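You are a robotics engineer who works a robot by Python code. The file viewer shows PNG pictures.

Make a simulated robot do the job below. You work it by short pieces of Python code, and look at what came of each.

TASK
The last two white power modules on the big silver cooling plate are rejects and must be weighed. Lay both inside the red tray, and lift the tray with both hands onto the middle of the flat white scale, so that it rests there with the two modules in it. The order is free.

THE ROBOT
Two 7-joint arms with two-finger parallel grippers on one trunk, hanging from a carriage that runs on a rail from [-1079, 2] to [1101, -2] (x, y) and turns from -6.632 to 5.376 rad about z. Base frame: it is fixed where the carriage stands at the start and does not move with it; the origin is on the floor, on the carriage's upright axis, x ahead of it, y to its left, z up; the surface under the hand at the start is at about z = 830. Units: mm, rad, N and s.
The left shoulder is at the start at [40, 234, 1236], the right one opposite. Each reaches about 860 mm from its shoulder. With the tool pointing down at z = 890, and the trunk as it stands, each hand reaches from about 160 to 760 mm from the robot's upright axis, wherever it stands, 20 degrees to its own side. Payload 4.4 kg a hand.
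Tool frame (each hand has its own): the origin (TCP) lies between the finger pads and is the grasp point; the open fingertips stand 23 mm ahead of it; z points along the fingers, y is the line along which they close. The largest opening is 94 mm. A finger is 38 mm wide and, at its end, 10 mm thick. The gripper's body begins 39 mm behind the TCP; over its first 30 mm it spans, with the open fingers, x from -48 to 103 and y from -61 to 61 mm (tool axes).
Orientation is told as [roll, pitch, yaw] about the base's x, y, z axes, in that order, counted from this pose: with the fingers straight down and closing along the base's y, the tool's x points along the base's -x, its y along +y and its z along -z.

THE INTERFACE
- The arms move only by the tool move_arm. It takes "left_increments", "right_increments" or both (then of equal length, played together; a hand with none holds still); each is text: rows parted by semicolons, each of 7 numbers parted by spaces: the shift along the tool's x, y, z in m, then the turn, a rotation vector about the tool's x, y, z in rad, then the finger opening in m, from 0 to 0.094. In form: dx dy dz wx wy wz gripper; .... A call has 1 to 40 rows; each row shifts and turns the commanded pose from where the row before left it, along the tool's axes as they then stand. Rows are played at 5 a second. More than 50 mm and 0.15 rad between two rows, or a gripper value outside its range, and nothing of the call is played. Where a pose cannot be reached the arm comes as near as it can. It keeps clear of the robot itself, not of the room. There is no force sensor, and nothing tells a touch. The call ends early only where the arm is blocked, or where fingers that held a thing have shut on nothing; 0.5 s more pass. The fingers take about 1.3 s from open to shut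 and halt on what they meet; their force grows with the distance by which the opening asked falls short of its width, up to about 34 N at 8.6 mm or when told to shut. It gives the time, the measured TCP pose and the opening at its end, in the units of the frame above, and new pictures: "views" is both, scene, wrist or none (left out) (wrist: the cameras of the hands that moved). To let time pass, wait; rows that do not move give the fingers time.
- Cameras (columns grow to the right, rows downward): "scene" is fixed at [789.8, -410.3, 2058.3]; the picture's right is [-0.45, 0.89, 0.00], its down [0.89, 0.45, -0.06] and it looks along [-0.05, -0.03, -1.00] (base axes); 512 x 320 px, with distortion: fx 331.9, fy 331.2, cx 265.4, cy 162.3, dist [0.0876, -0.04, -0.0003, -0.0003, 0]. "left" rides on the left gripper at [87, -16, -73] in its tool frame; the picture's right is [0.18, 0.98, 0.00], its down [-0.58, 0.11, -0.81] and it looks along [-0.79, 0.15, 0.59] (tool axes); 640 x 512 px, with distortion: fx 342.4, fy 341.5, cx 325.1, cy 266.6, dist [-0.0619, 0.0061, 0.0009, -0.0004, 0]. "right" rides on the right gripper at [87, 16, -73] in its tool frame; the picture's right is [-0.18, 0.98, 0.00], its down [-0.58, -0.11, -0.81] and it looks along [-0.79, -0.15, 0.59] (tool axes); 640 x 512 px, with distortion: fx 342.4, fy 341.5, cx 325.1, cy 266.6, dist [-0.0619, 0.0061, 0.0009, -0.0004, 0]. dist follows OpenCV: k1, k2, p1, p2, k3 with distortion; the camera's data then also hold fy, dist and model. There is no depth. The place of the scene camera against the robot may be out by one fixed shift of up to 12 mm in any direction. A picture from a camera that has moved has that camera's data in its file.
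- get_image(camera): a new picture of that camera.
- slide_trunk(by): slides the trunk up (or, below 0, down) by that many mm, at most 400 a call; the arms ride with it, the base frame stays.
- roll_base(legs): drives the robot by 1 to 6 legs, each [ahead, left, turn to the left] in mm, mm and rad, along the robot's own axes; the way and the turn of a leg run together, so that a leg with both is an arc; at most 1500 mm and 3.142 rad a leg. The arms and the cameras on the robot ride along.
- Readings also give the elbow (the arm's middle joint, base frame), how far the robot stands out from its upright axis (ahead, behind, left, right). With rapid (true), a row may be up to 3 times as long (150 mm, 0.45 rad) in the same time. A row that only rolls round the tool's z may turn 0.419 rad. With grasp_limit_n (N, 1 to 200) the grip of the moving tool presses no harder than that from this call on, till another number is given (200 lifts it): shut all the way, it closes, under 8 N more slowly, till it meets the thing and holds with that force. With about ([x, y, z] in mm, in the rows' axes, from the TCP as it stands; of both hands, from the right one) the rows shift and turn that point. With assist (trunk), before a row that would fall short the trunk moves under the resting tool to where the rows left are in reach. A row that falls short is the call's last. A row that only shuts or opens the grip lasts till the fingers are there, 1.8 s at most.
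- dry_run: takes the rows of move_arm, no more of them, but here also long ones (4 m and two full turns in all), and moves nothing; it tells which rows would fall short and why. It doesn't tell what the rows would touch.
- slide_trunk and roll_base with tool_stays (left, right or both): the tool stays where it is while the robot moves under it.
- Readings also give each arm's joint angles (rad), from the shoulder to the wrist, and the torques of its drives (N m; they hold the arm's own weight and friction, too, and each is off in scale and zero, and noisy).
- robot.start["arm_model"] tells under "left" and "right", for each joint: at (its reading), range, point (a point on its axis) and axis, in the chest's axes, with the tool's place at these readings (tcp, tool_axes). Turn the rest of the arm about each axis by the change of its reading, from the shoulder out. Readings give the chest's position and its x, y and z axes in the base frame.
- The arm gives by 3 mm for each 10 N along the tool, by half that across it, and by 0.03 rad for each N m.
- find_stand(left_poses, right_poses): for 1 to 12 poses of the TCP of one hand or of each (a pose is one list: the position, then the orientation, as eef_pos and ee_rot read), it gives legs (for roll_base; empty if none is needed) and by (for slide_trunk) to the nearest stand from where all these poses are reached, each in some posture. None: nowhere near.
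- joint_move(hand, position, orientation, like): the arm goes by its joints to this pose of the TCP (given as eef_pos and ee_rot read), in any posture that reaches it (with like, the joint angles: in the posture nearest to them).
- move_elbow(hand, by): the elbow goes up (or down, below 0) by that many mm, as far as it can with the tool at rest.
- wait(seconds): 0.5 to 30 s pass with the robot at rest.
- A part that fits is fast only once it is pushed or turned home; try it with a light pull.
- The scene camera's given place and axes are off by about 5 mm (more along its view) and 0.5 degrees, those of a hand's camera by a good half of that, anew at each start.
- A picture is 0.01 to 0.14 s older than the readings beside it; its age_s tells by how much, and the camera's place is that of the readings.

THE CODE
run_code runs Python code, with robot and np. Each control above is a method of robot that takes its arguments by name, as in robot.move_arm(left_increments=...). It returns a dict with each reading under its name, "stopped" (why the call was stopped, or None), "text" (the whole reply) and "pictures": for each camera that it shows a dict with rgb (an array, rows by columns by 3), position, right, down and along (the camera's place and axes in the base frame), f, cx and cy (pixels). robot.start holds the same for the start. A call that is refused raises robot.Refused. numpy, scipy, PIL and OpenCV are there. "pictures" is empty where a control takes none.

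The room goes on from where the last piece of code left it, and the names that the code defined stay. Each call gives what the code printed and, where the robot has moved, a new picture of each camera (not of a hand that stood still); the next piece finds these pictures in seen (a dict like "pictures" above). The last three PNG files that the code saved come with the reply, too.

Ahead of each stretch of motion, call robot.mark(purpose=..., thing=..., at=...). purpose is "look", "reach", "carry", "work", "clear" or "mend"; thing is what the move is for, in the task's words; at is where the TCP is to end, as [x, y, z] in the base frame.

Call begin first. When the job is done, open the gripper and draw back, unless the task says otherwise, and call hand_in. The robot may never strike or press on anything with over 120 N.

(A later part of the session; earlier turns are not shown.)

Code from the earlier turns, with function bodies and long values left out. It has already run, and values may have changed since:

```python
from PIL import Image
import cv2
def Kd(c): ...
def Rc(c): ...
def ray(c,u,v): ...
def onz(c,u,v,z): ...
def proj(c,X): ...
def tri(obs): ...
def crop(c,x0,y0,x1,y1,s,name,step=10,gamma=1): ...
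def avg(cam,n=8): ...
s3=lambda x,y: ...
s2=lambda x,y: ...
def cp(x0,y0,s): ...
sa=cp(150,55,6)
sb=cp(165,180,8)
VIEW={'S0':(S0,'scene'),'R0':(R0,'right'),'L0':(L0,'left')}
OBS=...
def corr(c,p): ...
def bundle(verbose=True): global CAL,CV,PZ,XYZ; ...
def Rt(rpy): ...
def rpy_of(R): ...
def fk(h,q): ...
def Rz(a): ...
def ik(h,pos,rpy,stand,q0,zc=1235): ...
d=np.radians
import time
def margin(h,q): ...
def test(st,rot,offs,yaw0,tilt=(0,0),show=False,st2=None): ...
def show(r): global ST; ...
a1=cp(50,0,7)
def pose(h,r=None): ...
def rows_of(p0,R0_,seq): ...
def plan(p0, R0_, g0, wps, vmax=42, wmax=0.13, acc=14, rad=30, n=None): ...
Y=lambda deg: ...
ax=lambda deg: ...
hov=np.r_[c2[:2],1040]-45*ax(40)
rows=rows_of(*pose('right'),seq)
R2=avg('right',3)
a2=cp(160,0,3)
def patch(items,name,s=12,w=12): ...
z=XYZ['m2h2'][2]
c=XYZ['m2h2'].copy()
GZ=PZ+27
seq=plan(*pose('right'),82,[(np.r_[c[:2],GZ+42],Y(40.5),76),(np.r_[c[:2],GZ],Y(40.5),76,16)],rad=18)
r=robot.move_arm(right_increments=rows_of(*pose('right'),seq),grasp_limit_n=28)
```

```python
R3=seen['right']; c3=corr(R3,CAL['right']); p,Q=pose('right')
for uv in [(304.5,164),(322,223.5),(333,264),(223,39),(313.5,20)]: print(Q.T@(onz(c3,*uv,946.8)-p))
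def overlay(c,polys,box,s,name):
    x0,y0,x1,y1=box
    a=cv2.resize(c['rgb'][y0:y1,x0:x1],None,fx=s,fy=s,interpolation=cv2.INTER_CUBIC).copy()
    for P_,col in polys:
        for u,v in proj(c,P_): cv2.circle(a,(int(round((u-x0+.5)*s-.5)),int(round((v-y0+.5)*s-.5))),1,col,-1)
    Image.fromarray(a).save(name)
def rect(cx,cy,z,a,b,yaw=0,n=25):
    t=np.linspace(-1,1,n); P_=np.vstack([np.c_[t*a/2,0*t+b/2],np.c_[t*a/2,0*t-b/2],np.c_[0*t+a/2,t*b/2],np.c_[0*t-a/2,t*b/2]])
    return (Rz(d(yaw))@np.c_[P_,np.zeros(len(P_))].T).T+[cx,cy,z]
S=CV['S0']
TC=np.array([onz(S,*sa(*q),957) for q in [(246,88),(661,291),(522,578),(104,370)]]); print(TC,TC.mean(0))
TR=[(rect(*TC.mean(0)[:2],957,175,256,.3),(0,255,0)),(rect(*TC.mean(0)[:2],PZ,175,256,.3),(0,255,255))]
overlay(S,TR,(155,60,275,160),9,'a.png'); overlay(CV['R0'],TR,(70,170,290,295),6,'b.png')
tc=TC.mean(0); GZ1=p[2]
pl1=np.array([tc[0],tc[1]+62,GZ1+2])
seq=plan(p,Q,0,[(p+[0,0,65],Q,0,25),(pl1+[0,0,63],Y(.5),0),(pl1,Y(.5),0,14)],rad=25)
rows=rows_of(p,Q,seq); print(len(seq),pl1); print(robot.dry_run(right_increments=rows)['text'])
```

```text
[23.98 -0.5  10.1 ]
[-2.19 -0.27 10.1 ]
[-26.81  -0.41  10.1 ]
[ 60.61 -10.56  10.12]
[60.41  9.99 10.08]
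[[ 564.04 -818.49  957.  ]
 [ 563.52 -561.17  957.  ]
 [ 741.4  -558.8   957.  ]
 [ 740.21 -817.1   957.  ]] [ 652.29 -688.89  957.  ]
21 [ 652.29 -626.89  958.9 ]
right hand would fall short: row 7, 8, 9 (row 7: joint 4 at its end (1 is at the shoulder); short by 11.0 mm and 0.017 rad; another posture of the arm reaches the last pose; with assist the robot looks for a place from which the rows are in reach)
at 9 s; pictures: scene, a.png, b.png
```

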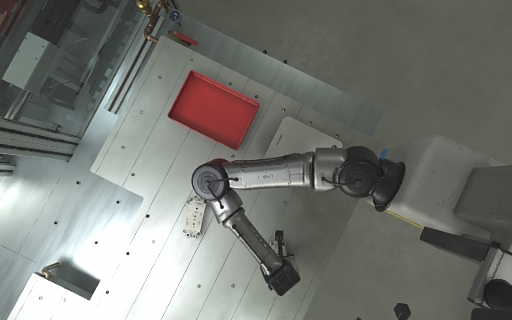

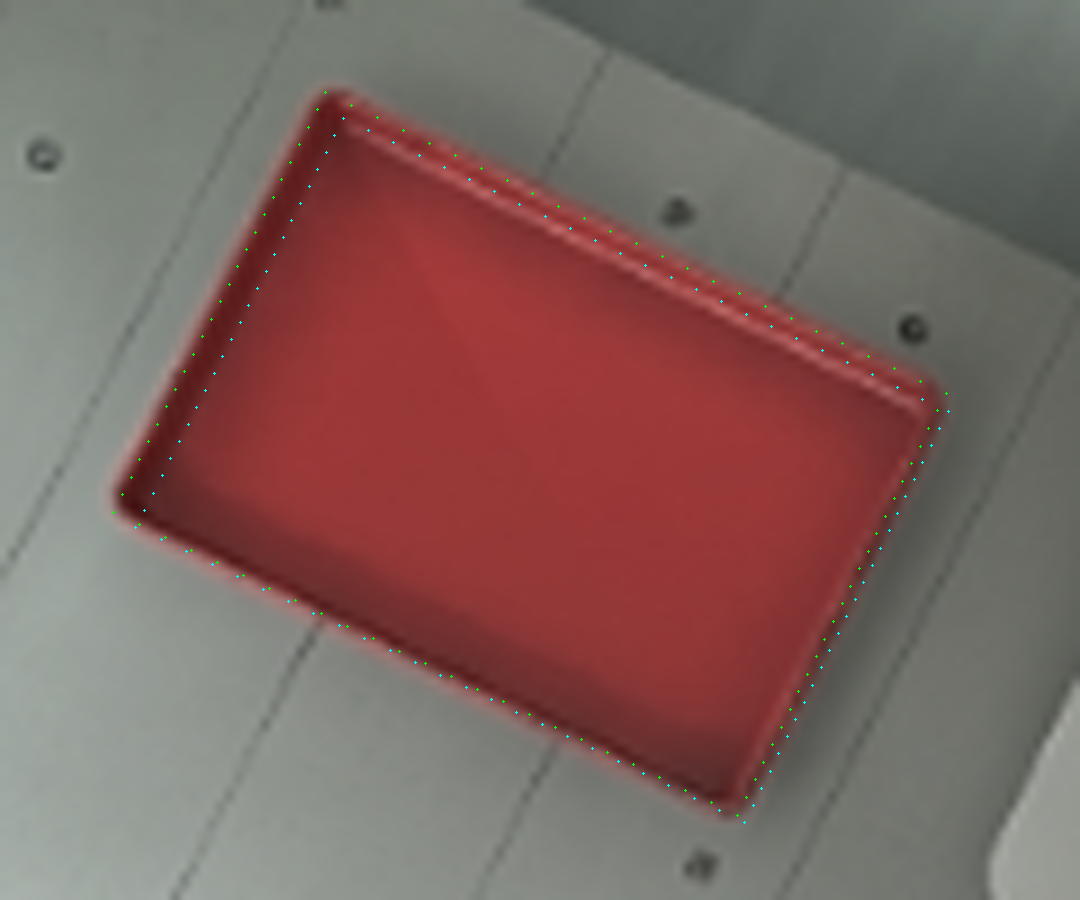

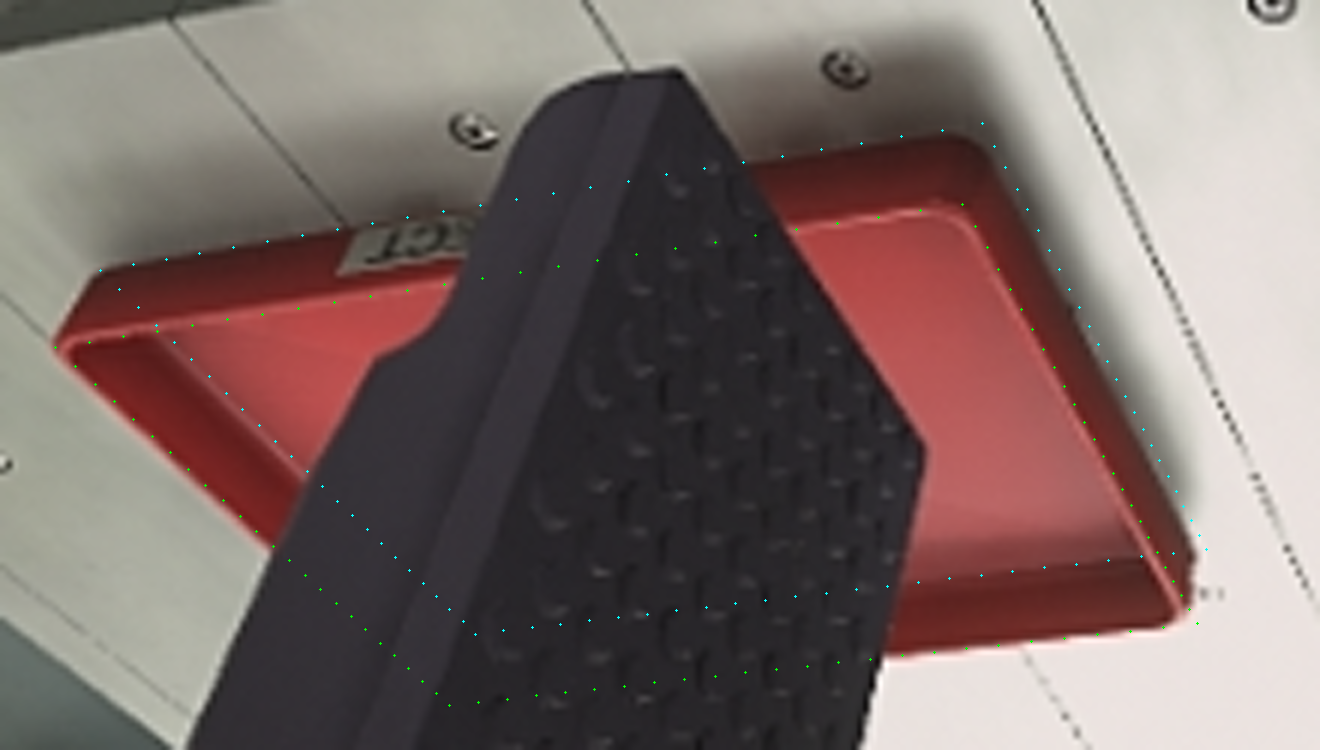

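```python
pl1=np.array([tc[0]-2,tc[1]+62,GZ1+1.5])
seq=plan(p,Q,0,[(p+[0,0,62],Q,0,25),((885,-505,GZ1+68),Y(20),0),(pl1+[0,0,66],Y(.4),0),(pl1,Y(.4),0,14)],rad=25)
rows=rows_of(p,Q,seq); t=robot.dry_run(right_increments=rows)['text']; print(len(seq),t)
if t.startswith('every row'):
    robot.mark(purpose='carry',thing='first white power module, into the red tray',at=[float(v) for v in pl1])
    r=robot.move_arm(right_increments=rows); show(r)
```

```text
22 every row is in reach
stopped: stopped in row 10 (right hand): the held thing left the tool; the commanded pose is now the measured one
time: 11.9
left_eef_pos: [1002.5, -21.3, 1221.6]
left_ee_rot: [-0.001, -0.001, 0.009]
left_gripper_width: 93.9
left_joint angles: [1.649, 0.211, -1.215, 1.934, 1.784, -1.888, 1.772]
left_joint torques: [15.23, 0.05, 7.98, -3.28, -0.16, 0.0, -0.16]
left_elbow: [1034.1, 285.3, 1275.5]
right_eef_pos: [881.7, -497.3, 1022.7]
right_ee_rot: [-0.004, -0.001, 0.358]
right_gripper_width: 6.0
right_joint angles: [1.066, 1.909, -1.365, 2.307, 1.504, -1.26, 0.077]
right_joint torques: [2.31, 8.05, 5.14, 0.89, -0.14, 0.01, -0.12]
right_elbow: [587.7, -599.5, 1286.3]
right joints allow a turn about the tool's z of: [2.793, -2.967]
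trunk travel left (down, up): [-372.0, 398.0]
robot x, y, heading: [623.8, -1.0, 0.009]
stands out: [475.0, 118.0, 353.0, 666.0]
chest position: [624.0, -1.6, 1235.4]
chest axes: [[1.0, 0.0084, -0.0001], [-0.0084, 1.0, 0.0], [0.0001, 0.0, 1.0]]
stopped in row 10 (right hand): the held thing left the tool; the commanded pose is now the measured one
at 12 s; pictures: scene, right
```

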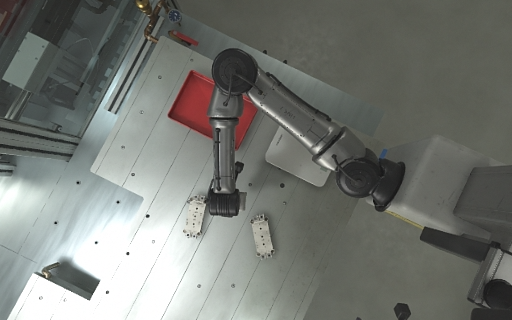

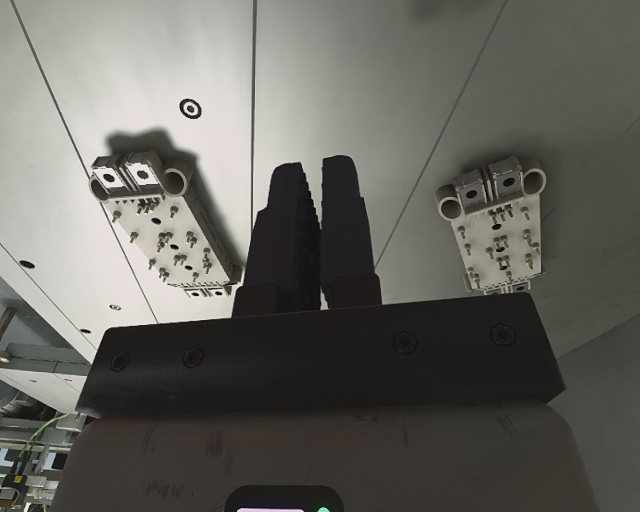

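```python
R4=avg('right',3); S4=avg('scene',6)
crop(R4,420,140,560,305,6,'a.png'); crop(R4,80,125,260,310,5,'b.png',gamma=.6); crop(R3,140,100,500,330,3,'c.png',20,gamma=.55)
def intool(c,p,Q,uv,axis,val):
    o,r_=ray(c,*uv); o=Q.T@(o-p); r_=Q.T@r_; return o+r_*(val-o[axis])/r_[axis]
p0,Q0=pose('right',robot.start)
for uv,y in [((182.5,181),-47),((224,244),-47),((457,138.5),47),((446,215),47)]: print(intool(CV['R0'],p0,Q0,uv,1,y))
```

```text
[ 17.6  -47.    21.25]
[-18.48 -47.    21.44]
[18.4  47.   20.04]
[-17.32  47.    21.2 ]
at 12 s; pictures: a.png, b.png, c.png
```

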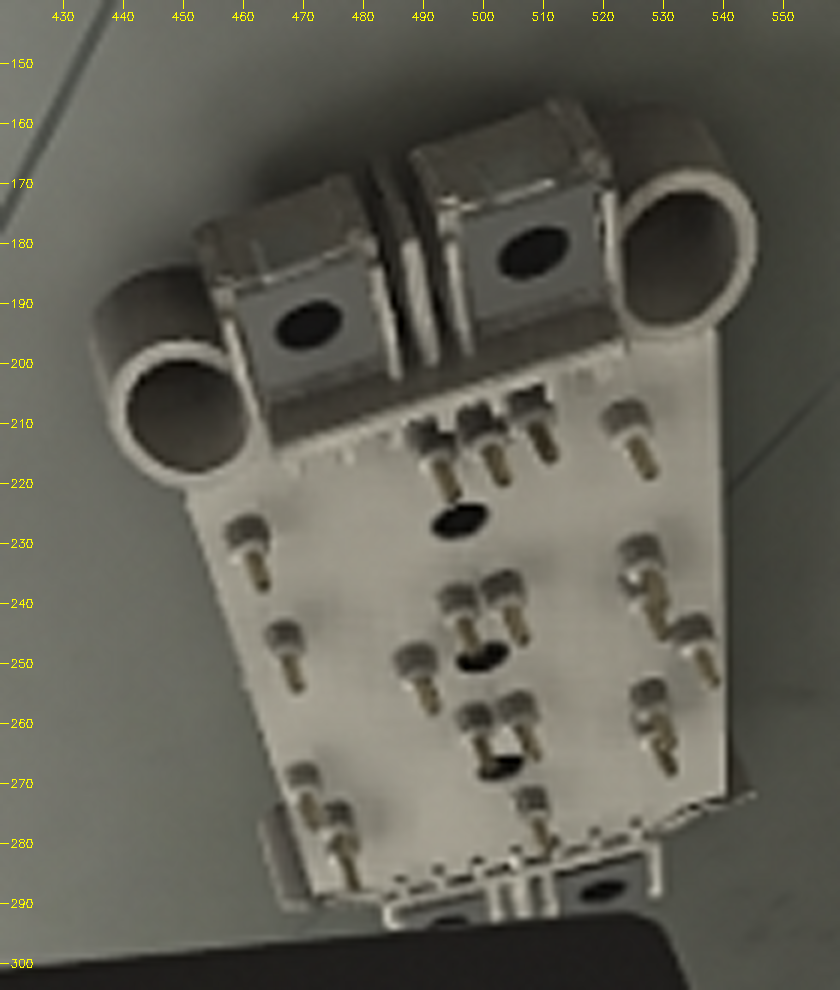

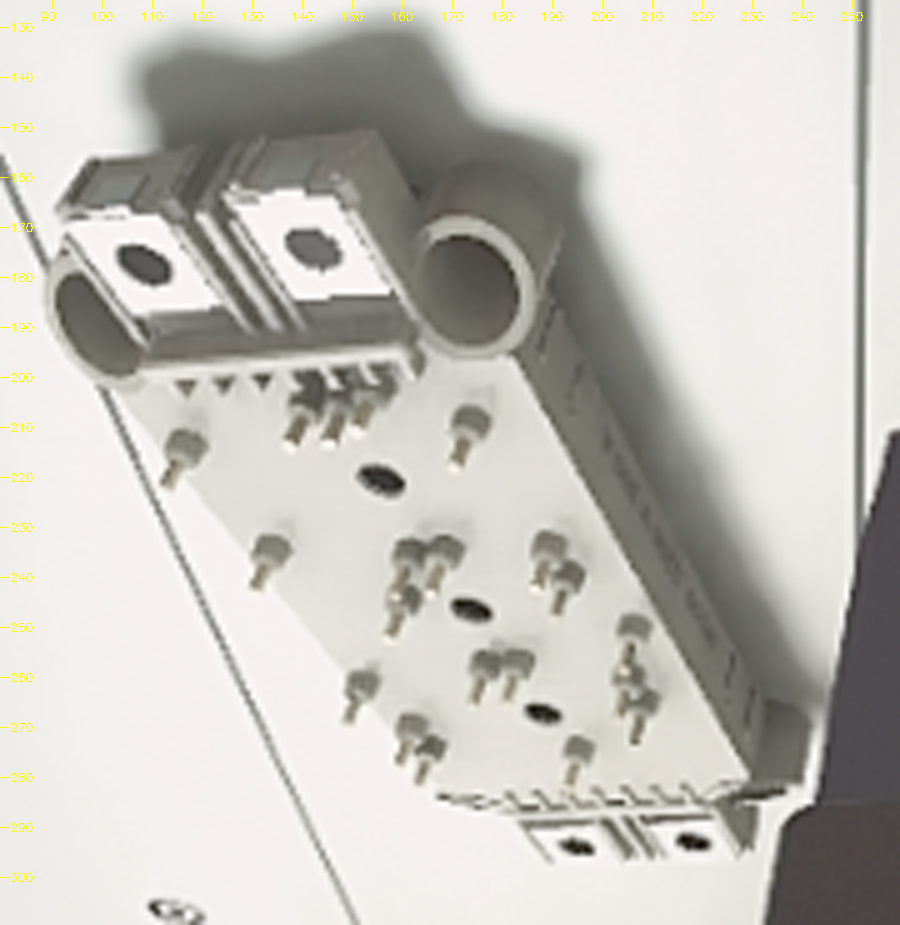

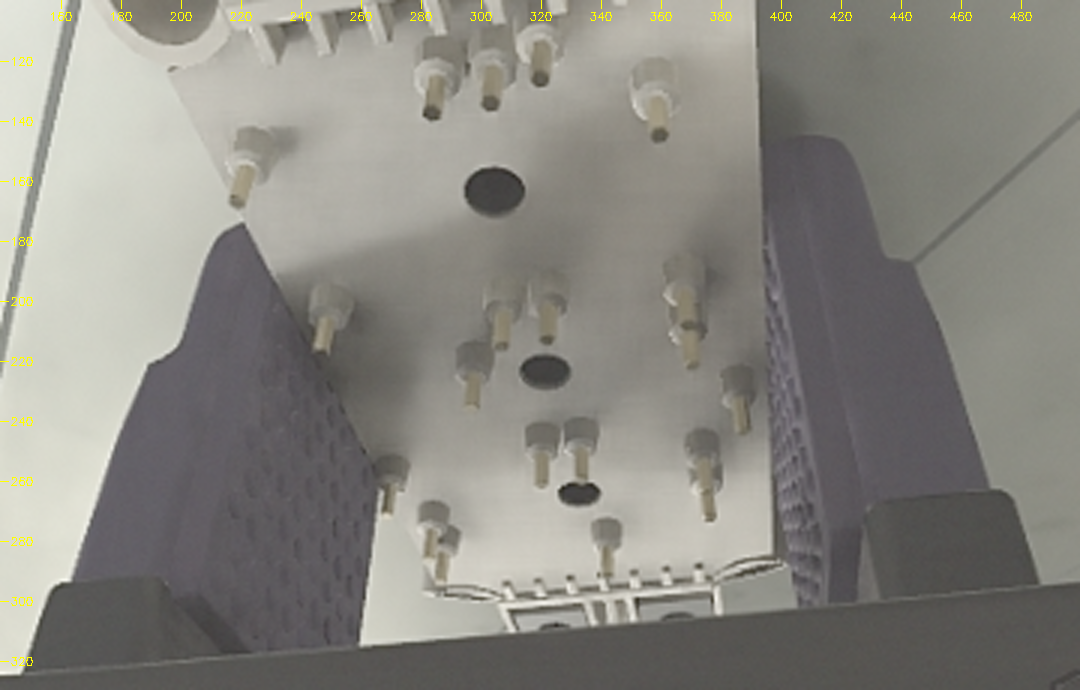

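```python
VIEW['R4']=(R4,'right'); VIEW['R3']=(R3,'right'); a4=cp(420,140,6); b4=cp(80,125,5)
for n,q in dict(m1h1=(380,480),m1h2=(471,610),m1h3=(543,713),m1t3=(577,846),m1t4=(692,841)).items(): OBS[n]['R4']=b4(*q)
OBS['m1t1']={'S0':sb(247,135),'R1':a1(136,32),'R4':b4(144,264)}
OBS['m1t2']={'S0':sb(297,146),'R4':b4(313,249)}
OBS['pP']={'S0':sb(399,97),'R4':(190.2,108.5)}
OBS['pM']['R4']=(27,264.3)
OBS['pL']['R3']=(45,285)
patch([(VIEW[v][0],OBS[n][v]) for n,v in (('pP','R4'),('pM','R4'),('pL','R3'))],'a.png',w=14,s=10)
bundle()
zt=np.mean([XYZ[n][2] for n in ('m1h1','m1h2','m1h3','m2h1','m2h2','m2h3')]); ztt=np.mean([XYZ[n][2] for n in XYZ if n[2:3]=='t' and n[0]=='m']); print(zt,ztt)
M={n:onz(CV['R4'],*a4(*q),ztt if n[0]=='t' else zt) for n,q in dict(t1=(308,325),t2=(533,252),h1=(459,520),h2=(481,657),h3=(498,767),t3=(447,924),t4=(602,891),e1=(186,492),e2=(718,330),e3=(312,890),e4=(727,792)).items()}
print(M)
v=M['t3']+M['t4']-M['t1']-M['t2']; yaw2=np.degrees(np.arctan2(v[1],v[0])); print(yaw2,(M['t3']+M['t4']+M['t1']+M['t2'])/4)
overlay(corr(S4,CAL['scene']),[(np.array(list(M.values())),(255,0,0))],(235,205,295,265),12,'b.png')
```

```text
cost 13.177249888260075 PZ 929.0428184450521 +- 2.075313806288528
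scene [-7.39 -1.23  5.02] [ 2.36 -7.42  4.98]
right [ 0.54 -0.87  0.97] [-1.35  0.28 -3.05]
left [-0.38  2.2   0.7 ] [-5.63  1.45 -1.96]
pA [ 542.14 -191.51  929.13] {'S0': 0.2, 'R0': 0.1, 'L0': 0.2}
pB [ 542.13 -281.63  929.03] {'S0': 0.3, 'R0': 0.2, 'L0': 0.2}
pC [ 542.33 -381.7   928.99] {'S0': 0.1, 'R0': 0.1}
pD [ 542.17 -482.03  928.96] {'S0': 0.1, 'R0': 0.1}
pE [ 541.84 -587.19  929.04] {'S0': 0.1, 'R0': 0.1}
pF [ 541.53 -686.93  929.03] {'S0': 0.1, 'R0': 0.1}
pG [ 527.27 -841.53  929.03] {'S0': 0.0, 'R0': 0.0}
pH [ 629.46 -911.85  929.06] {'S0': 0.1, 'R0': 0.1}
phole [ 775.9  -373.78  929.01] {'S0': 0.0, 'R0': 0.0, 'L0': 0.1}
pI [ 821.23 -472.61  929.15] {'S0': 0.2, 'R0': 0.2, 'L0': 0.2}
pJ [ 825.65 -340.4   928.98] {'S0': 0.1, 'R0': 0.2}
T [ 587.09 -274.65  948.77] {'S0': 0.1, 'R0': 0.1, 'L0': 0.1}
smudge [ 689.17 -348.68  947.58] {'S0': 0.0, 'R0': 0.1, 'L0': 0.1}
dot [ 605.5  -273.13  948.13] {'S0': 0.2, 'R0': 0.2, 'L0': 0.2}
pK [1192.7  -473.79  929.11] {'S0': 0.1, 'R1': 0.1, 'R2': 0.1}
pL [1142.65 -373.74  928.86] {'S0': 0.2, 'R1': 0.1, 'R2': 0.2, 'R3': 0.0}
pM [1065.81 -730.72  929.1 ] {'S0': 0.1, 'R1': 0.1, 'R4': 0.1}
m1h1 [ 969.42 -593.93  946.35] {'S0': 0.2, 'R1': 0.1, 'R4': 0.1}
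m1h2 [ 994.85 -586.81  946.53] {'S0': 0.1, 'R1': 0.1, 'R4': 0.1}
m1h3 [1018.97 -580.2   946.41] {'S0': 0.1, 'R1': 0.1, 'R4': 0.0}
m1t3 [1058.56 -580.27  946.35] {'S0': 0.1, 'R1': 0.3, 'R4': 0.1}
m1t4 [1053.19 -560.43  946.26] {'S0': 0.1, 'R1': 0.1, 'R4': 0.0}
m2h3 [1019.27 -251.55  946.77] {'S0': 0.1, 'R1': 0.1, 'R2': 0.0}
m2t3 [1055.44 -234.42  946.38] {'S0': 0.0, 'R1': 0.1, 'R2': 0.1}
m2t4 [1041.46 -218.98  947.03] {'S0': 0.0, 'R1': 0.1, 'R2': 0.1}
m2h1 [ 979.24 -285.57  948.56] {'S0': 0.1, 'R2': 0.0}
m2h2 [1000.51 -267.51  946.18] {'S0': 0.0, 'R2': 0.0}
m2t2 [ 945.77 -300.65  946.05] {'S0': 0.1, 'R2': 0.0}
pN [1234.31 -137.29  929.1 ] {'L1': 0.2, 'R1': 0.3}
pO [1190.33 -208.99  929.05] {'R2': 0.0, 'L1': 0.0}
m1t1 [ 936.9  -613.74  946.17] {'S0': 0.1, 'R1': 0.0, 'R4': 0.0}
m1t2 [ 931.77 -593.67  946.03] {'S0': 0.0, 'R4': 0.0}
pP [ 897.45 -566.96  929.1 ] {'S0': 0.2, 'R4': 0.1}
946.799864184789 946.3230687583265
{'t1': array([ 912.55, -405.89,  946.32]), 't2': array([ 899.86, -389.22,  946.32]), 'h1': array([ 934.75, -375.64,  946.8 ]), 'h2': array([ 955.82, -359.53,  946.8 ]), 'h3': array([ 975.57, -344.46,  946.8 ]), 't3': array([1012.08, -328.77,  946.32]), 't4': array([1000.2 , -311.78,  946.32]), 'e1': array([ 936.37, -407.26,  946.8 ]), 'e2': array([ 904.65, -365.43,  946.8 ]), 'e3': array([1006.57, -353.29,  946.8 ]), 'e4': array([ 975.02, -310.89,  946.8 ])}
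37.715632309272245 [ 956.17 -358.91  946.32]
at 12 s; pictures: a.png, b.png
```

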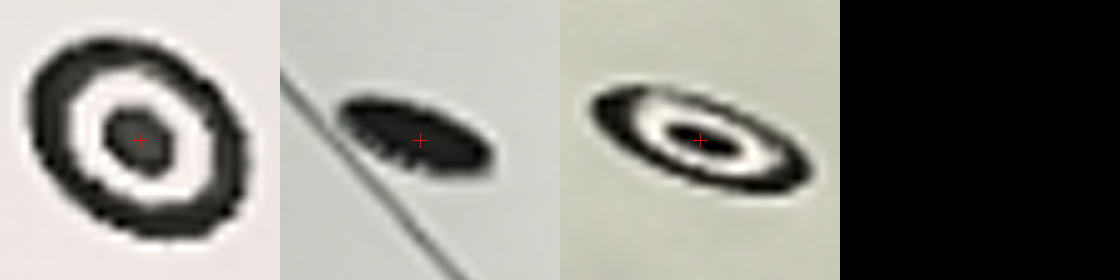

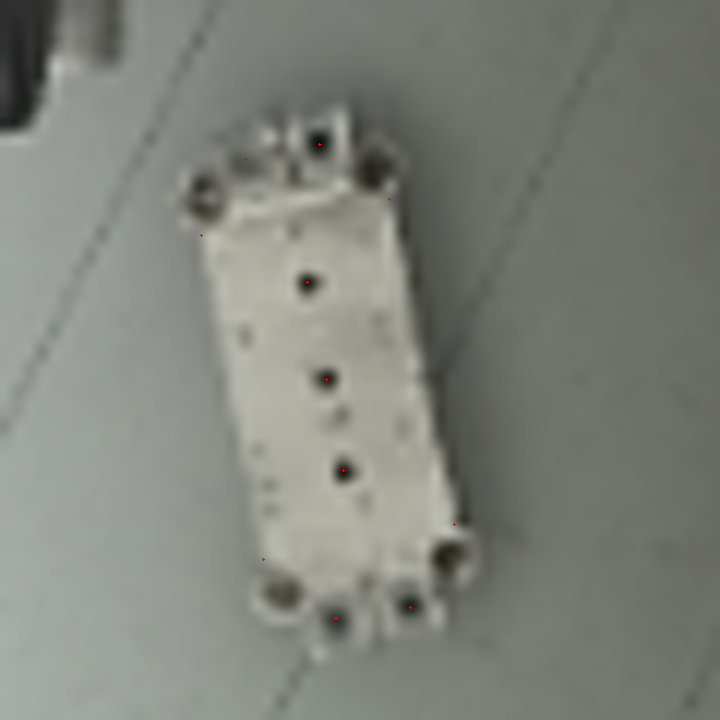

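```python
GZ=PZ+24.5; g2=np.array([956.1,-359.1,GZ]); p,Q=pose('right')
seq=plan(p,Q,76,[(g2+[0,0,50],Y(37.7),76,30),(g2,Y(37.7),76,14)],rad=20)
rows=rows_of(p,Q,seq); t=robot.dry_run(right_increments=rows)['text']; print(len(seq),t)
if t.startswith('every row'):
    robot.mark(purpose='mend',thing='first white power module, which slipped',at=[float(v) for v in g2])
    r=robot.move_arm(right_increments=rows,grasp_limit_n=200); show(r)
```

```text
11 every row is in reach
stopped: None
time: 14.6
left_eef_pos: [1002.6, -21.2, 1221.6]
left_ee_rot: [-0.001, -0.001, 0.009]
left_gripper_width: 93.9
left_joint angles: [1.649, 0.211, -1.215, 1.934, 1.784, -1.888, 1.772]
left_joint torques: [14.75, 0.4, 8.26, -3.5, -0.03, 0.07, -0.26]
left_elbow: [1034.1, 285.3, 1275.5]
right_eef_pos: [955.8, -358.0, 954.5]
right_ee_rot: [0.0, 0.004, 0.659]
right_gripper_width: 76.1
right_joint angles: [0.951, 1.41, -1.321, 2.33, 1.25, -1.381, 0.288]
right_joint torques: [6.95, 7.92, 5.46, 3.12, -0.17, -0.05, -0.06]
right_elbow: [745.2, -599.6, 1189.5]
right joints allow a turn about the tool's z of: [2.618, -3.316]
trunk travel left (down, up): [-372.0, 398.0]
robot x, y, heading: [623.8, -1.0, 0.009]
stands out: [475.0, 94.0, 353.0, 671.0]
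chest position: [624.1, -1.5, 1235.4]
chest axes: [[1.0, 0.0085, 0.0], [-0.0085, 1.0, 0.0], [0.0, 0.0, 1.0]]
at 15 s; pictures: scene, right
```

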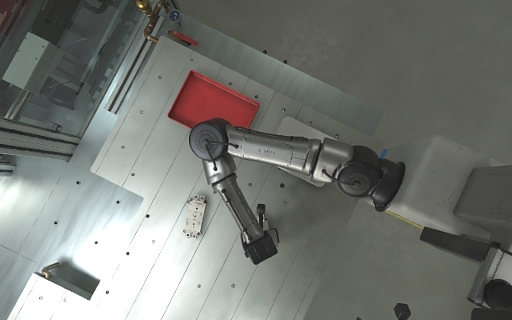

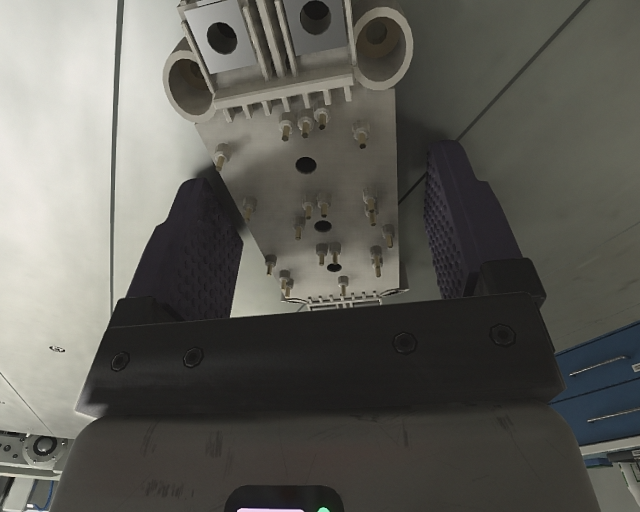

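```python
robot.mark(purpose='mend',thing='first white power module, which slipped',at=[float(v) for v in g2])
r=robot.move_arm(right_increments='0 0 0.001 0 0 0 0.068; 0 0 0 0 0 0 0',views='wrist'); ST=r
A=r['pictures']['right']; print(r['right_eef_pos'],r['right_gripper_width'],r['right_joint torques']); GZ1=r['right_eef_pos'][2]
robot.mark(purpose='carry',thing='first white power module, into the red tray',at=[float(v) for v in g2+[0,0,22]])
r=robot.move_arm(right_increments='0 0 -0.005 0 0 0 0; 0 0 -0.009 0 0 0 0; 0 0 -0.008 0 0 0 0',views='wrist'); show(r)
B=r['pictures']['right']
def blob(c,uv,w=16):
    u,v=map(int,uv); g=c['rgb'][max(v-w,0):v+w,u-w:u+w].mean(2); m=g<(g.min()+np.percentile(g,75))/2
    n,l,s,ce=cv2.connectedComponentsWithStats(m.astype(np.uint8)); i=1+s[1:,4].argmax(); return ce[i]+[u-w,max(v-w,0)]
time.sleep(1.0); C=robot.get_image(camera='right')['pictures']['right']
for c_ in (A,B,C): print(blob(c_,(305,165)),blob(c_,(221,38),24),blob(c_,(322,226),12))
```

```text
[955.7, -358.8, 955.3] 52.3 [7.03, 7.69, 5.24, 2.96, -0.21, -0.01, -0.02]
stopped: None
time: 17.0
left_eef_pos: [1002.5, -21.2, 1221.6]
left_ee_rot: [-0.001, -0.001, 0.009]
left_gripper_width: 93.9
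left_joint angles: [1.649, 0.211, -1.215, 1.934, 1.784, -1.888, 1.772]
left_joint torques: [14.95, 0.72, 8.05, -3.04, -0.03, -0.05, -0.1]
left_elbow: [1034.1, 285.3, 1275.5]
right_eef_pos: [955.8, -358.9, 975.5]
right_ee_rot: [0.0, 0.004, 0.659]
right_gripper_width: 52.3
right_joint angles: [0.983, 1.424, -1.288, 2.351, 1.302, -1.421, 0.283]
right_joint torques: [7.32, 7.89, 6.37, 3.35, -0.11, -0.18, -0.1]
right_elbow: [743.1, -600.0, 1195.9]
right joints allow a turn about the tool's z of: [2.618, -3.142]
trunk travel left (down, up): [-372.0, 398.0]
robot x, y, heading: [623.8, -1.0, 0.009]
stands out: [475.0, 94.0, 353.0, 672.0]
chest position: [624.0, -1.5, 1235.4]
chest axes: [[1.0, 0.0085, -0.0001], [-0.0085, 1.0, 0.0001], [0.0001, -0.0001, 1.0]]
[303.39 166.57] [218.14  39.71] [320.7  227.31]
[303.36 166.7 ] [218.12  39.7 ] [320.76 227.44]
[303.35 166.7 ] [218.12  39.7 ] [320.66 227.44]
at 17 s; pictures: scene, right
```

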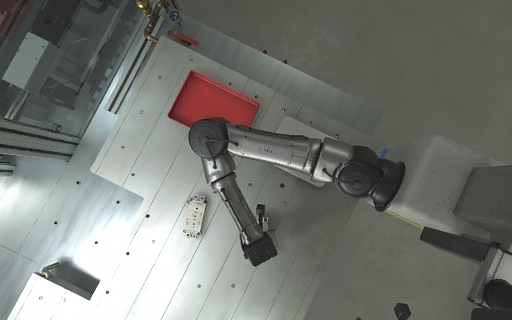

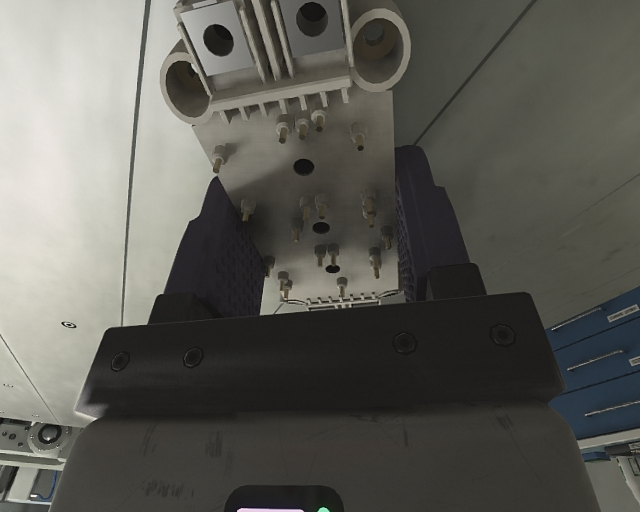

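```python
p,Q=pose('right'); pl1=np.array([tc[0]-2,tc[1]+62,956.0])
seq=plan(p,Q,0,[((880,-505,1002),Y(20),0),(np.r_[pl1[:2],1006],Y(.4),0),(pl1,Y(.4),0,12)],rad=20,vmax=28,acc=7)
rows=rows_of(p,Q,seq); t=robot.dry_run(right_increments=rows)['text']; print(len(seq),t)
if t.startswith('every row'):
    robot.mark(purpose='carry',thing='first white power module, into the red tray',at=[float(v) for v in pl1])
    r=robot.move_arm(right_increments=rows,views='wrist'); show(r); c_=r['pictures']['right']
    print(blob(c_,(305,165)),blob(c_,(221,38),24),blob(c_,(322,226),12))
```

```text
23 every row is in reach
stopped: None
time: 22.1
left_eef_pos: [1003.2, -22.1, 1221.5]
left_ee_rot: [-0.001, -0.001, 0.009]
left_gripper_width: 93.9
left_joint angles: [1.649, 0.211, -1.215, 1.936, 1.784, -1.888, 1.772]
left_joint torques: [15.52, 0.55, 8.23, -3.76, 0.0, -0.07, -0.24]
left_elbow: [1032.2, 286.3, 1275.1]
right_eef_pos: [651.6, -628.6, 958.2]
right_ee_rot: [0.0, 0.0, 0.005]
right_gripper_width: 52.3
right_joint angles: [1.089, 2.386, -1.913, 2.084, 1.576, -0.815, -0.367]
right_joint torques: [-6.36, 6.52, 2.8, 0.5, -0.38, 0.06, -0.15]
right_elbow: [435.4, -512.7, 1343.1]
right joints allow a turn about the tool's z of: [3.316, -2.618]
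trunk travel left (down, up): [-372.0, 398.0]
robot x, y, heading: [623.8, -1.0, 0.009]
stands out: [475.0, 271.0, 353.0, 679.0]
chest position: [623.7, -1.4, 1234.5]
chest axes: [[1.0, 0.0085, 0.0], [-0.0085, 1.0, -0.0005], [0.0, 0.0005, 1.0]]
[303.56 167.03] [218.08  40.18] [320.85 227.55]
at 22 s; pictures: scene, right
```

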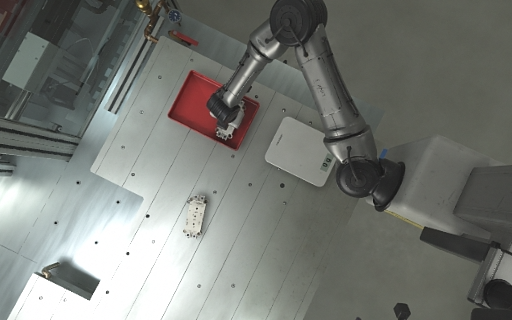

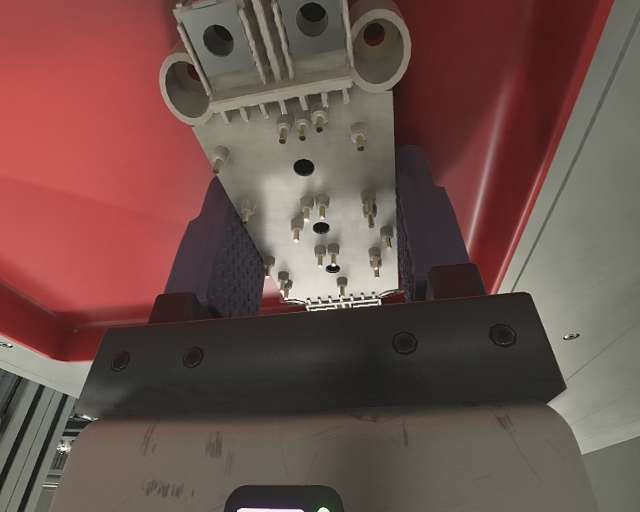

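```python
R5=seen['right']
v=XYZ['m1t3']+XYZ['m1t4']-XYZ['m1t1']-XYZ['m1t2']; yaw1=np.degrees(np.arctan2(v[1],v[0])); g1=(XYZ['m1t3']+XYZ['m1t4']+XYZ['m1t1']+XYZ['m1t2'])/4; g1[2]=953.5; print(g1,yaw1)
p=np.array([651,-627.8,956.5]); Q=Y(.35)
robot.mark(purpose='clear',thing='first white power module',at=[float(v) for v in p])
r=robot.move_arm(right_increments='0 0 0 0 0 0 0.068'); print(r['stopped'],r['right_eef_pos'],r['right_gripper_width']); ST=r
assert r['right_gripper_width']>62
p,Q=pose('right')
seq=plan(p,Q,68,[(np.r_[p[:2],1012],Q,68,25),(np.r_[g1[:2],1010],Y(yaw1),76),(g1,Y(yaw1),76,14)],rad=22)
rows=rows_of(p,Q,seq); t=robot.dry_run(right_increments=rows)['text']; print(len(seq),t)
if t.startswith('every row'):
    robot.mark(purpose='reach',thing='second white power module',at=[float(v) for v in g1])
    r=robot.move_arm(right_increments=rows); show(r)
```

```text
[ 995.1  -587.02  953.5 ] 15.346681814642817
None [650.7, -629.6, 957.0] 67.6
17 every row is in reach
stopped: None
time: 26.6
left_eef_pos: [1001.9, -20.8, 1222.1]
left_ee_rot: [-0.001, -0.001, 0.009]
left_gripper_width: 93.9
left_joint angles: [1.649, 0.211, -1.215, 1.934, 1.785, -1.888, 1.772]
left_joint torques: [13.74, 0.96, 8.13, -3.67, -0.15, 0.07, -0.18]
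left_elbow: [1032.2, 286.3, 1275.1]
right_eef_pos: [993.3, -584.8, 953.6]
right_ee_rot: [0.003, -0.003, 0.268]
right_gripper_width: 75.0
right_joint angles: [0.911, 1.604, -1.276, 1.765, 1.522, -1.208, -0.084]
right_joint torques: [5.18, 10.88, 6.17, 0.93, -0.23, 0.25, -0.06]
right_elbow: [687.9, -612.2, 1232.1]
right joints allow a turn about the tool's z of: [2.967, -2.793]
trunk travel left (down, up): [-372.0, 398.0]
robot x, y, heading: [623.8, -1.0, 0.009]
stands out: [475.0, 94.0, 353.0, 671.0]
chest position: [623.8, -0.9, 1234.2]
chest axes: [[1.0, 0.0085, 0.0001], [-0.0085, 1.0, -0.0001], [-0.0001, 0.0001, 1.0]]
at 27 s; pictures: scene, right
```

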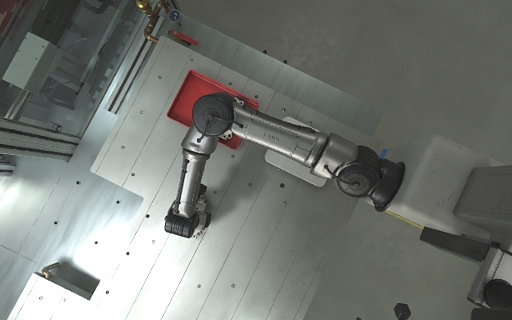

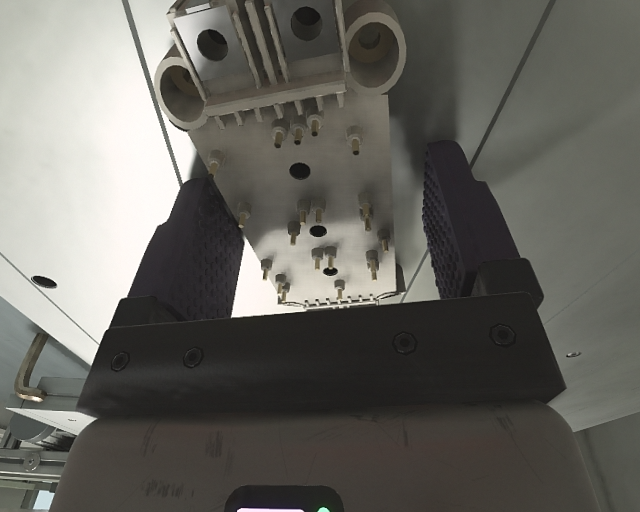

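```python
robot.mark(purpose='reach',thing='second white power module',at=[float(v) for v in g1])
r=robot.move_arm(right_increments='-0.001 -0.0015 0 0 0 0 0.068; 0 0 0 0 0 0 0',views='wrist'); ST=r
c_=r['pictures']['right']; print(r['stopped'],r['right_eef_pos'],r['right_gripper_width'],blob(c_,(305,165)),blob(c_,(221,38),24),blob(c_,(322,226),12))
assert 50<r['right_gripper_width']<55
p,Q=pose('right'); pl2=np.array([tc[0]-2,tc[1]-61,p[2]+2])
seq=plan(p,Q,0,[(np.r_[p[:2],995],Q,0,16),(np.r_[pl2[:2],1007],Y(.4),0),(pl2,Y(.4),0,12)],rad=20,vmax=28,acc=7)
rows=rows_of(p,Q,seq); t=robot.dry_run(right_increments=rows)['text']; print(len(seq),t,pl2)
if t.startswith('every row'):
    robot.mark(purpose='carry',thing='second white power module, into the red tray',at=[float(v) for v in pl2])
    r=robot.move_arm(right_increments=rows,views='wrist'); show(r); c_=r['pictures']['right']
    print(blob(c_,(305,165)),blob(c_,(221,38),24),blob(c_,(322,226),12))
```

```text
None [995.4, -586.3, 952.2] 52.3 [302.34 166.84] [214.75  37.45] [319.98 227.59]
24 every row is in reach [ 650.29 -749.89  954.2 ]
stopped: None
time: 33.0
left_eef_pos: [1001.8, -21.0, 1222.2]
left_ee_rot: [-0.001, -0.001, 0.009]
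left_gripper_width: 93.9
left_joint angles: [1.649, 0.211, -1.215, 1.934, 1.784, -1.888, 1.772]
left_joint torques: [14.64, 0.77, 7.56, -3.12, -0.23, 0.15, -0.14]
left_elbow: [1030.6, 286.1, 1277.8]
right_eef_pos: [651.7, -750.7, 955.7]
right_ee_rot: [0.001, -0.005, 0.008]
right_gripper_width: 52.3
right_joint angles: [1.134, 2.225, -1.895, 1.621, 1.866, -0.902, -0.752]
right_joint torques: [-5.45, 8.28, 4.27, -0.92, -0.42, 0.03, -0.08]
right_elbow: [478.5, -552.3, 1312.0]
right joints allow a turn about the tool's z of: [4.363, -2.269]
trunk travel left (down, up): [-372.0, 398.0]
robot x, y, heading: [623.8, -1.0, 0.009]
stands out: [475.0, 234.0, 353.0, 808.0]
chest position: [623.7, -1.1, 1235.0]
chest axes: [[1.0, 0.0084, 0.0], [-0.0084, 1.0, -0.0002], [0.0, 0.0002, 1.0]]
[302.23 166.28] [214.45  36.72] [320.31 227.71]
at 33 s; pictures: scene, right
```

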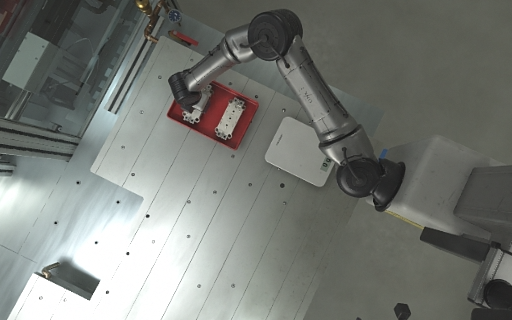

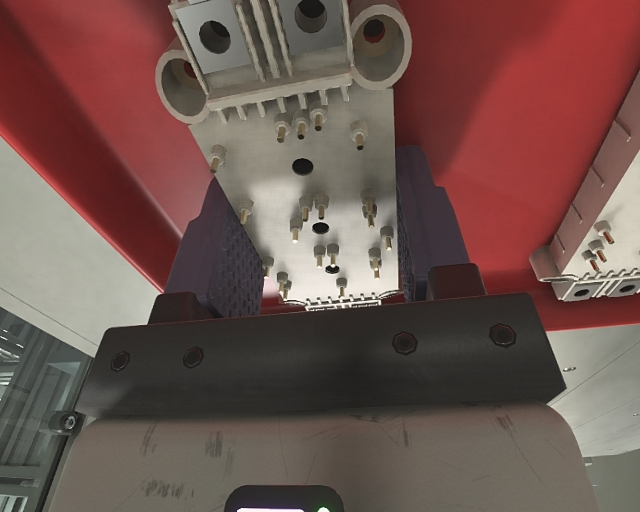

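```python
R6=seen['right']
q=np.array(ST['right_joint angles'])
for th in (0,-20,-40,-60,-75,-88.5):
    q,e,el=ik('right',(585,-689,1030),[0,0,d(90)],(624,d(th)),q); print(th,q,e,el)
qs={'right':q,'left':np.array(ST['left_joint angles'])}
for s in (0,.25,.5,.75,1):
    for h,o,y0 in (('right',-87.5,90),('left',87.5,-90)):
        c=np.array([652,-689,960])*(1-s)+np.array([641,-373,985])*s
        qs[h],e,el=ik(h,c+Rz(d(-90*s))@[o,0,0],[0,0,d(y0-90*s)],(624,d(-88.5)),qs[h]); print(s,h,qs[h],e,el,margin(h,qs[h]))
p,Q=pose('right'); wait_r=np.array([585,-689,1030.])
seq=plan(p,Q,68,[(np.r_[p[:2],1015],Q,68,25),(wait_r,Y(90.3),30)],rad=20)
rows=rows_of(p,Q,seq); print(len(seq),robot.dry_run(right_increments=rows)['text'])
```

```text
0 [ 1.18  2.54 -1.77  1.89  1.77 -1.08 -2.31] 0.0 [ 392.1  -471.08 1341.04]
-20 [ 1.16  2.07 -1.5   1.91  1.66 -1.23 -2.09] 0.0 [ 333.56 -509.1  1298.45]
-40 [ 1.29  1.51 -1.4   1.77  1.53 -1.47 -2.01] 0.0 [ 304.86 -523.76 1225.68]
-60 [ 1.4   0.94 -1.43  1.49  1.47 -1.56 -2.08] 0.0 [ 315.45 -503.98 1197.41]
-75 [ 1.44  0.51 -1.46  1.18  1.45 -1.57 -2.22] 0.0 [ 344.48 -467.5  1194.87]
-88.5 [ 1.47  0.09 -1.48  0.77  1.44 -1.56 -2.44] 0.0 [ 398.92 -420.25 1200.31]
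0 right [ 1.37  0.11 -1.5   0.74  1.41 -1.46 -2.48] 0.0 [ 390.81 -415.16 1163.93] (0.44, 4)
0 left [ 1.38  0.14 -1.53  0.74  1.43 -1.45  0.58] 0.0 [ 889.95 -402.08 1166.71] (0.44, 4)
0.25 right [ 1.32  0.37 -1.49  1.43  1.34 -1.53 -1.66] 0.0 [ 294.57 -399.02 1148.76] (0.48, 6)
0.25 left [ 1.39  0.27 -1.55  1.09  1.43 -1.46  0.4 ] 0.0 [ 938.85 -394.95 1168.04] (0.55, 6)
0.5 right [ 1.26  0.44 -1.47  1.84  1.29 -1.61 -0.95] 0.0 [ 268.55 -385.53 1129.7 ] (0.39, 6)
0.5 left [ 1.39  0.33 -1.58  1.34  1.42 -1.47  0.21] 0.0 [ 961.93 -389.64 1171.07] (0.53, 6)
0.75 right [ 1.18  0.39 -1.45  2.11  1.24 -1.72 -0.27] 0.0 [ 285.76 -381.52 1101.94] (0.29, 6)
0.75 left [ 1.4   0.35 -1.6   1.57  1.41 -1.48  0.03] 0.0 [ 968.6  -388.21 1174.25] (0.52, 6)
1 right [ 1.09  0.25 -1.45  2.26  1.2  -1.86  0.39] 0.0 [ 337.94 -377.37 1065.54] (0.15, 6)
1 left [ 1.42  0.33 -1.63  1.79  1.4  -1.5  -0.12] 0.0 [ 959.23 -391.38 1176.79] (0.51, 6)
17 every row is in reach
at 33 s; pictures: scene
```

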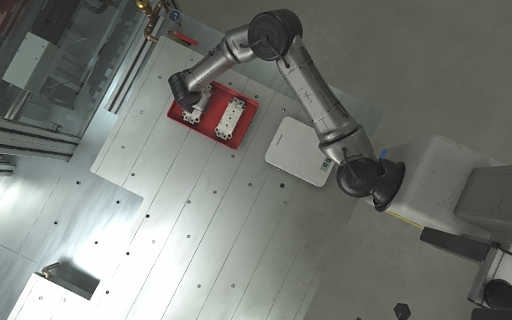

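```python
robot.mark(purpose='clear',thing='second white power module',at=[float(v) for v in p])
r=robot.move_arm(right_increments='0 0 0 0 0 0 0.068'); print(r['stopped'],r['right_eef_pos'],r['right_gripper_width']); ST=r
assert r['right_gripper_width']>62
p,Q=pose('right')
seq=plan(p,Q,68,[(np.r_[p[:2],1015],Q,68,25),(wait_r,Y(90.3),30)],rad=20)
robot.mark(purpose='reach',thing='red tray',at=[float(v) for v in wait_r])
r=robot.move_arm(right_increments=rows_of(p,Q,seq)); show(r)
```

```text
None [651.5, -752.2, 956.8] 68.1
stopped: None
time: 37.8
left_eef_pos: [1001.8, -20.6, 1222.0]
left_ee_rot: [-0.001, -0.001, 0.009]
left_gripper_width: 93.9
left_joint angles: [1.651, 0.211, -1.213, 1.934, 1.785, -1.888, 1.772]
left_joint torques: [15.47, 0.44, 7.91, -3.75, -0.08, 0.07, -0.08]
left_elbow: [1030.5, 286.7, 1274.8]
right_eef_pos: [584.2, -686.1, 1027.9]
right_ee_rot: [0.005, -0.002, 1.578]
right_gripper_width: 29.0
right_joint angles: [1.204, 2.56, -1.78, 1.895, 1.752, -1.094, -2.311]
right_joint torques: [-8.48, 6.15, 5.84, -0.23, -0.17, -0.05, -0.03]
right_elbow: [388.9, -468.5, 1335.2]
right joints allow a turn about the tool's z of: [5.934, -0.698]
trunk travel left (down, up): [-372.0, 398.0]
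robot x, y, heading: [623.8, -1.0, 0.009]
stands out: [475.0, 323.0, 353.0, 801.0]
chest position: [624.4, -1.4, 1235.1]
chest axes: [[1.0, 0.0085, 0.0], [-0.0085, 1.0, 0.0001], [0.0, -0.0001, 1.0]]
at 38 s; pictures: scene, right
```

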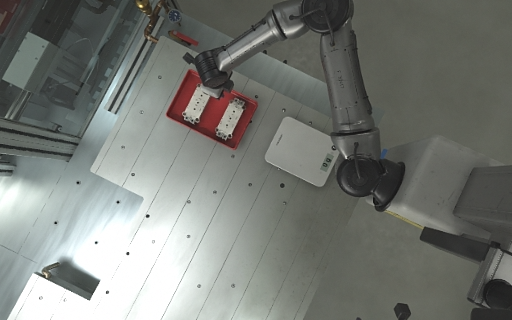

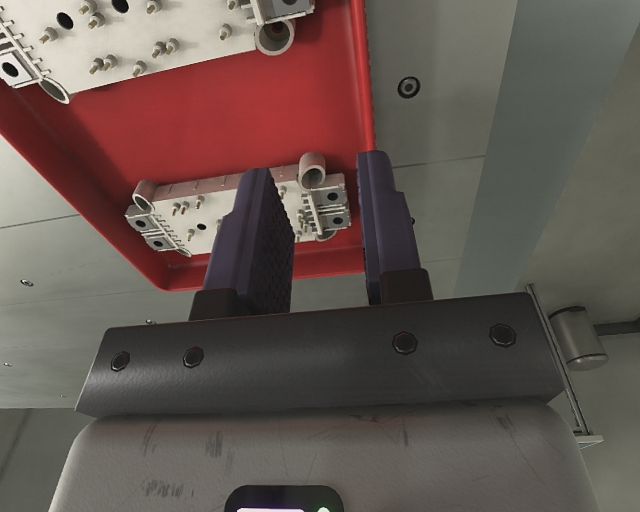

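```python
R7=avg('right',3); S7=avg('scene',6)
robot.mark(purpose='reach',thing='red tray',at=[float(v) for v in wait_r])
r=robot.roll_base(legs=[[0,0,float(d(-88.5)-0.009)]],tool_stays='right'); show(r)
R8=avg('right',3); L8=avg('left',3); S8=avg('scene',6)
```

```text
stopped: None
time: 50.6
left_eef_pos: [615.5, -380.6, 1220.9]
left_ee_rot: [0.002, 0.001, -1.532]
left_gripper_width: 93.9
left_joint angles: [1.649, 0.211, -1.215, 1.934, 1.784, -1.888, 1.772]
left_joint torques: [14.8, 1.11, 7.84, -3.28, -0.11, 0.1, -0.18]
left_elbow: [920.9, -398.8, 1279.5]
right_eef_pos: [591.6, -687.3, 1028.3]
right_ee_rot: [0.0, -0.002, 1.582]
right_gripper_width: 29.0
right_joint angles: [1.414, 0.091, -1.339, 0.792, 1.307, -1.614, -2.438]
right_joint torques: [20.48, -1.46, 4.51, 3.44, -0.17, -0.01, -0.06]
right_elbow: [399.5, -426.6, 1184.9]
trunk travel left (down, up): [-373.0, 397.0]
robot x, y, heading: [625.6, -0.6, -1.529]
stands out: [800.0, 94.0, 353.0, 317.0]
chest position: [624.4, -0.6, 1235.5]
chest axes: [[0.0377, -0.9993, 0.0], [0.9993, 0.0377, 0.0001], [-0.0001, 0.0, 1.0]]
at 51 s; pictures: scene, right, left
```

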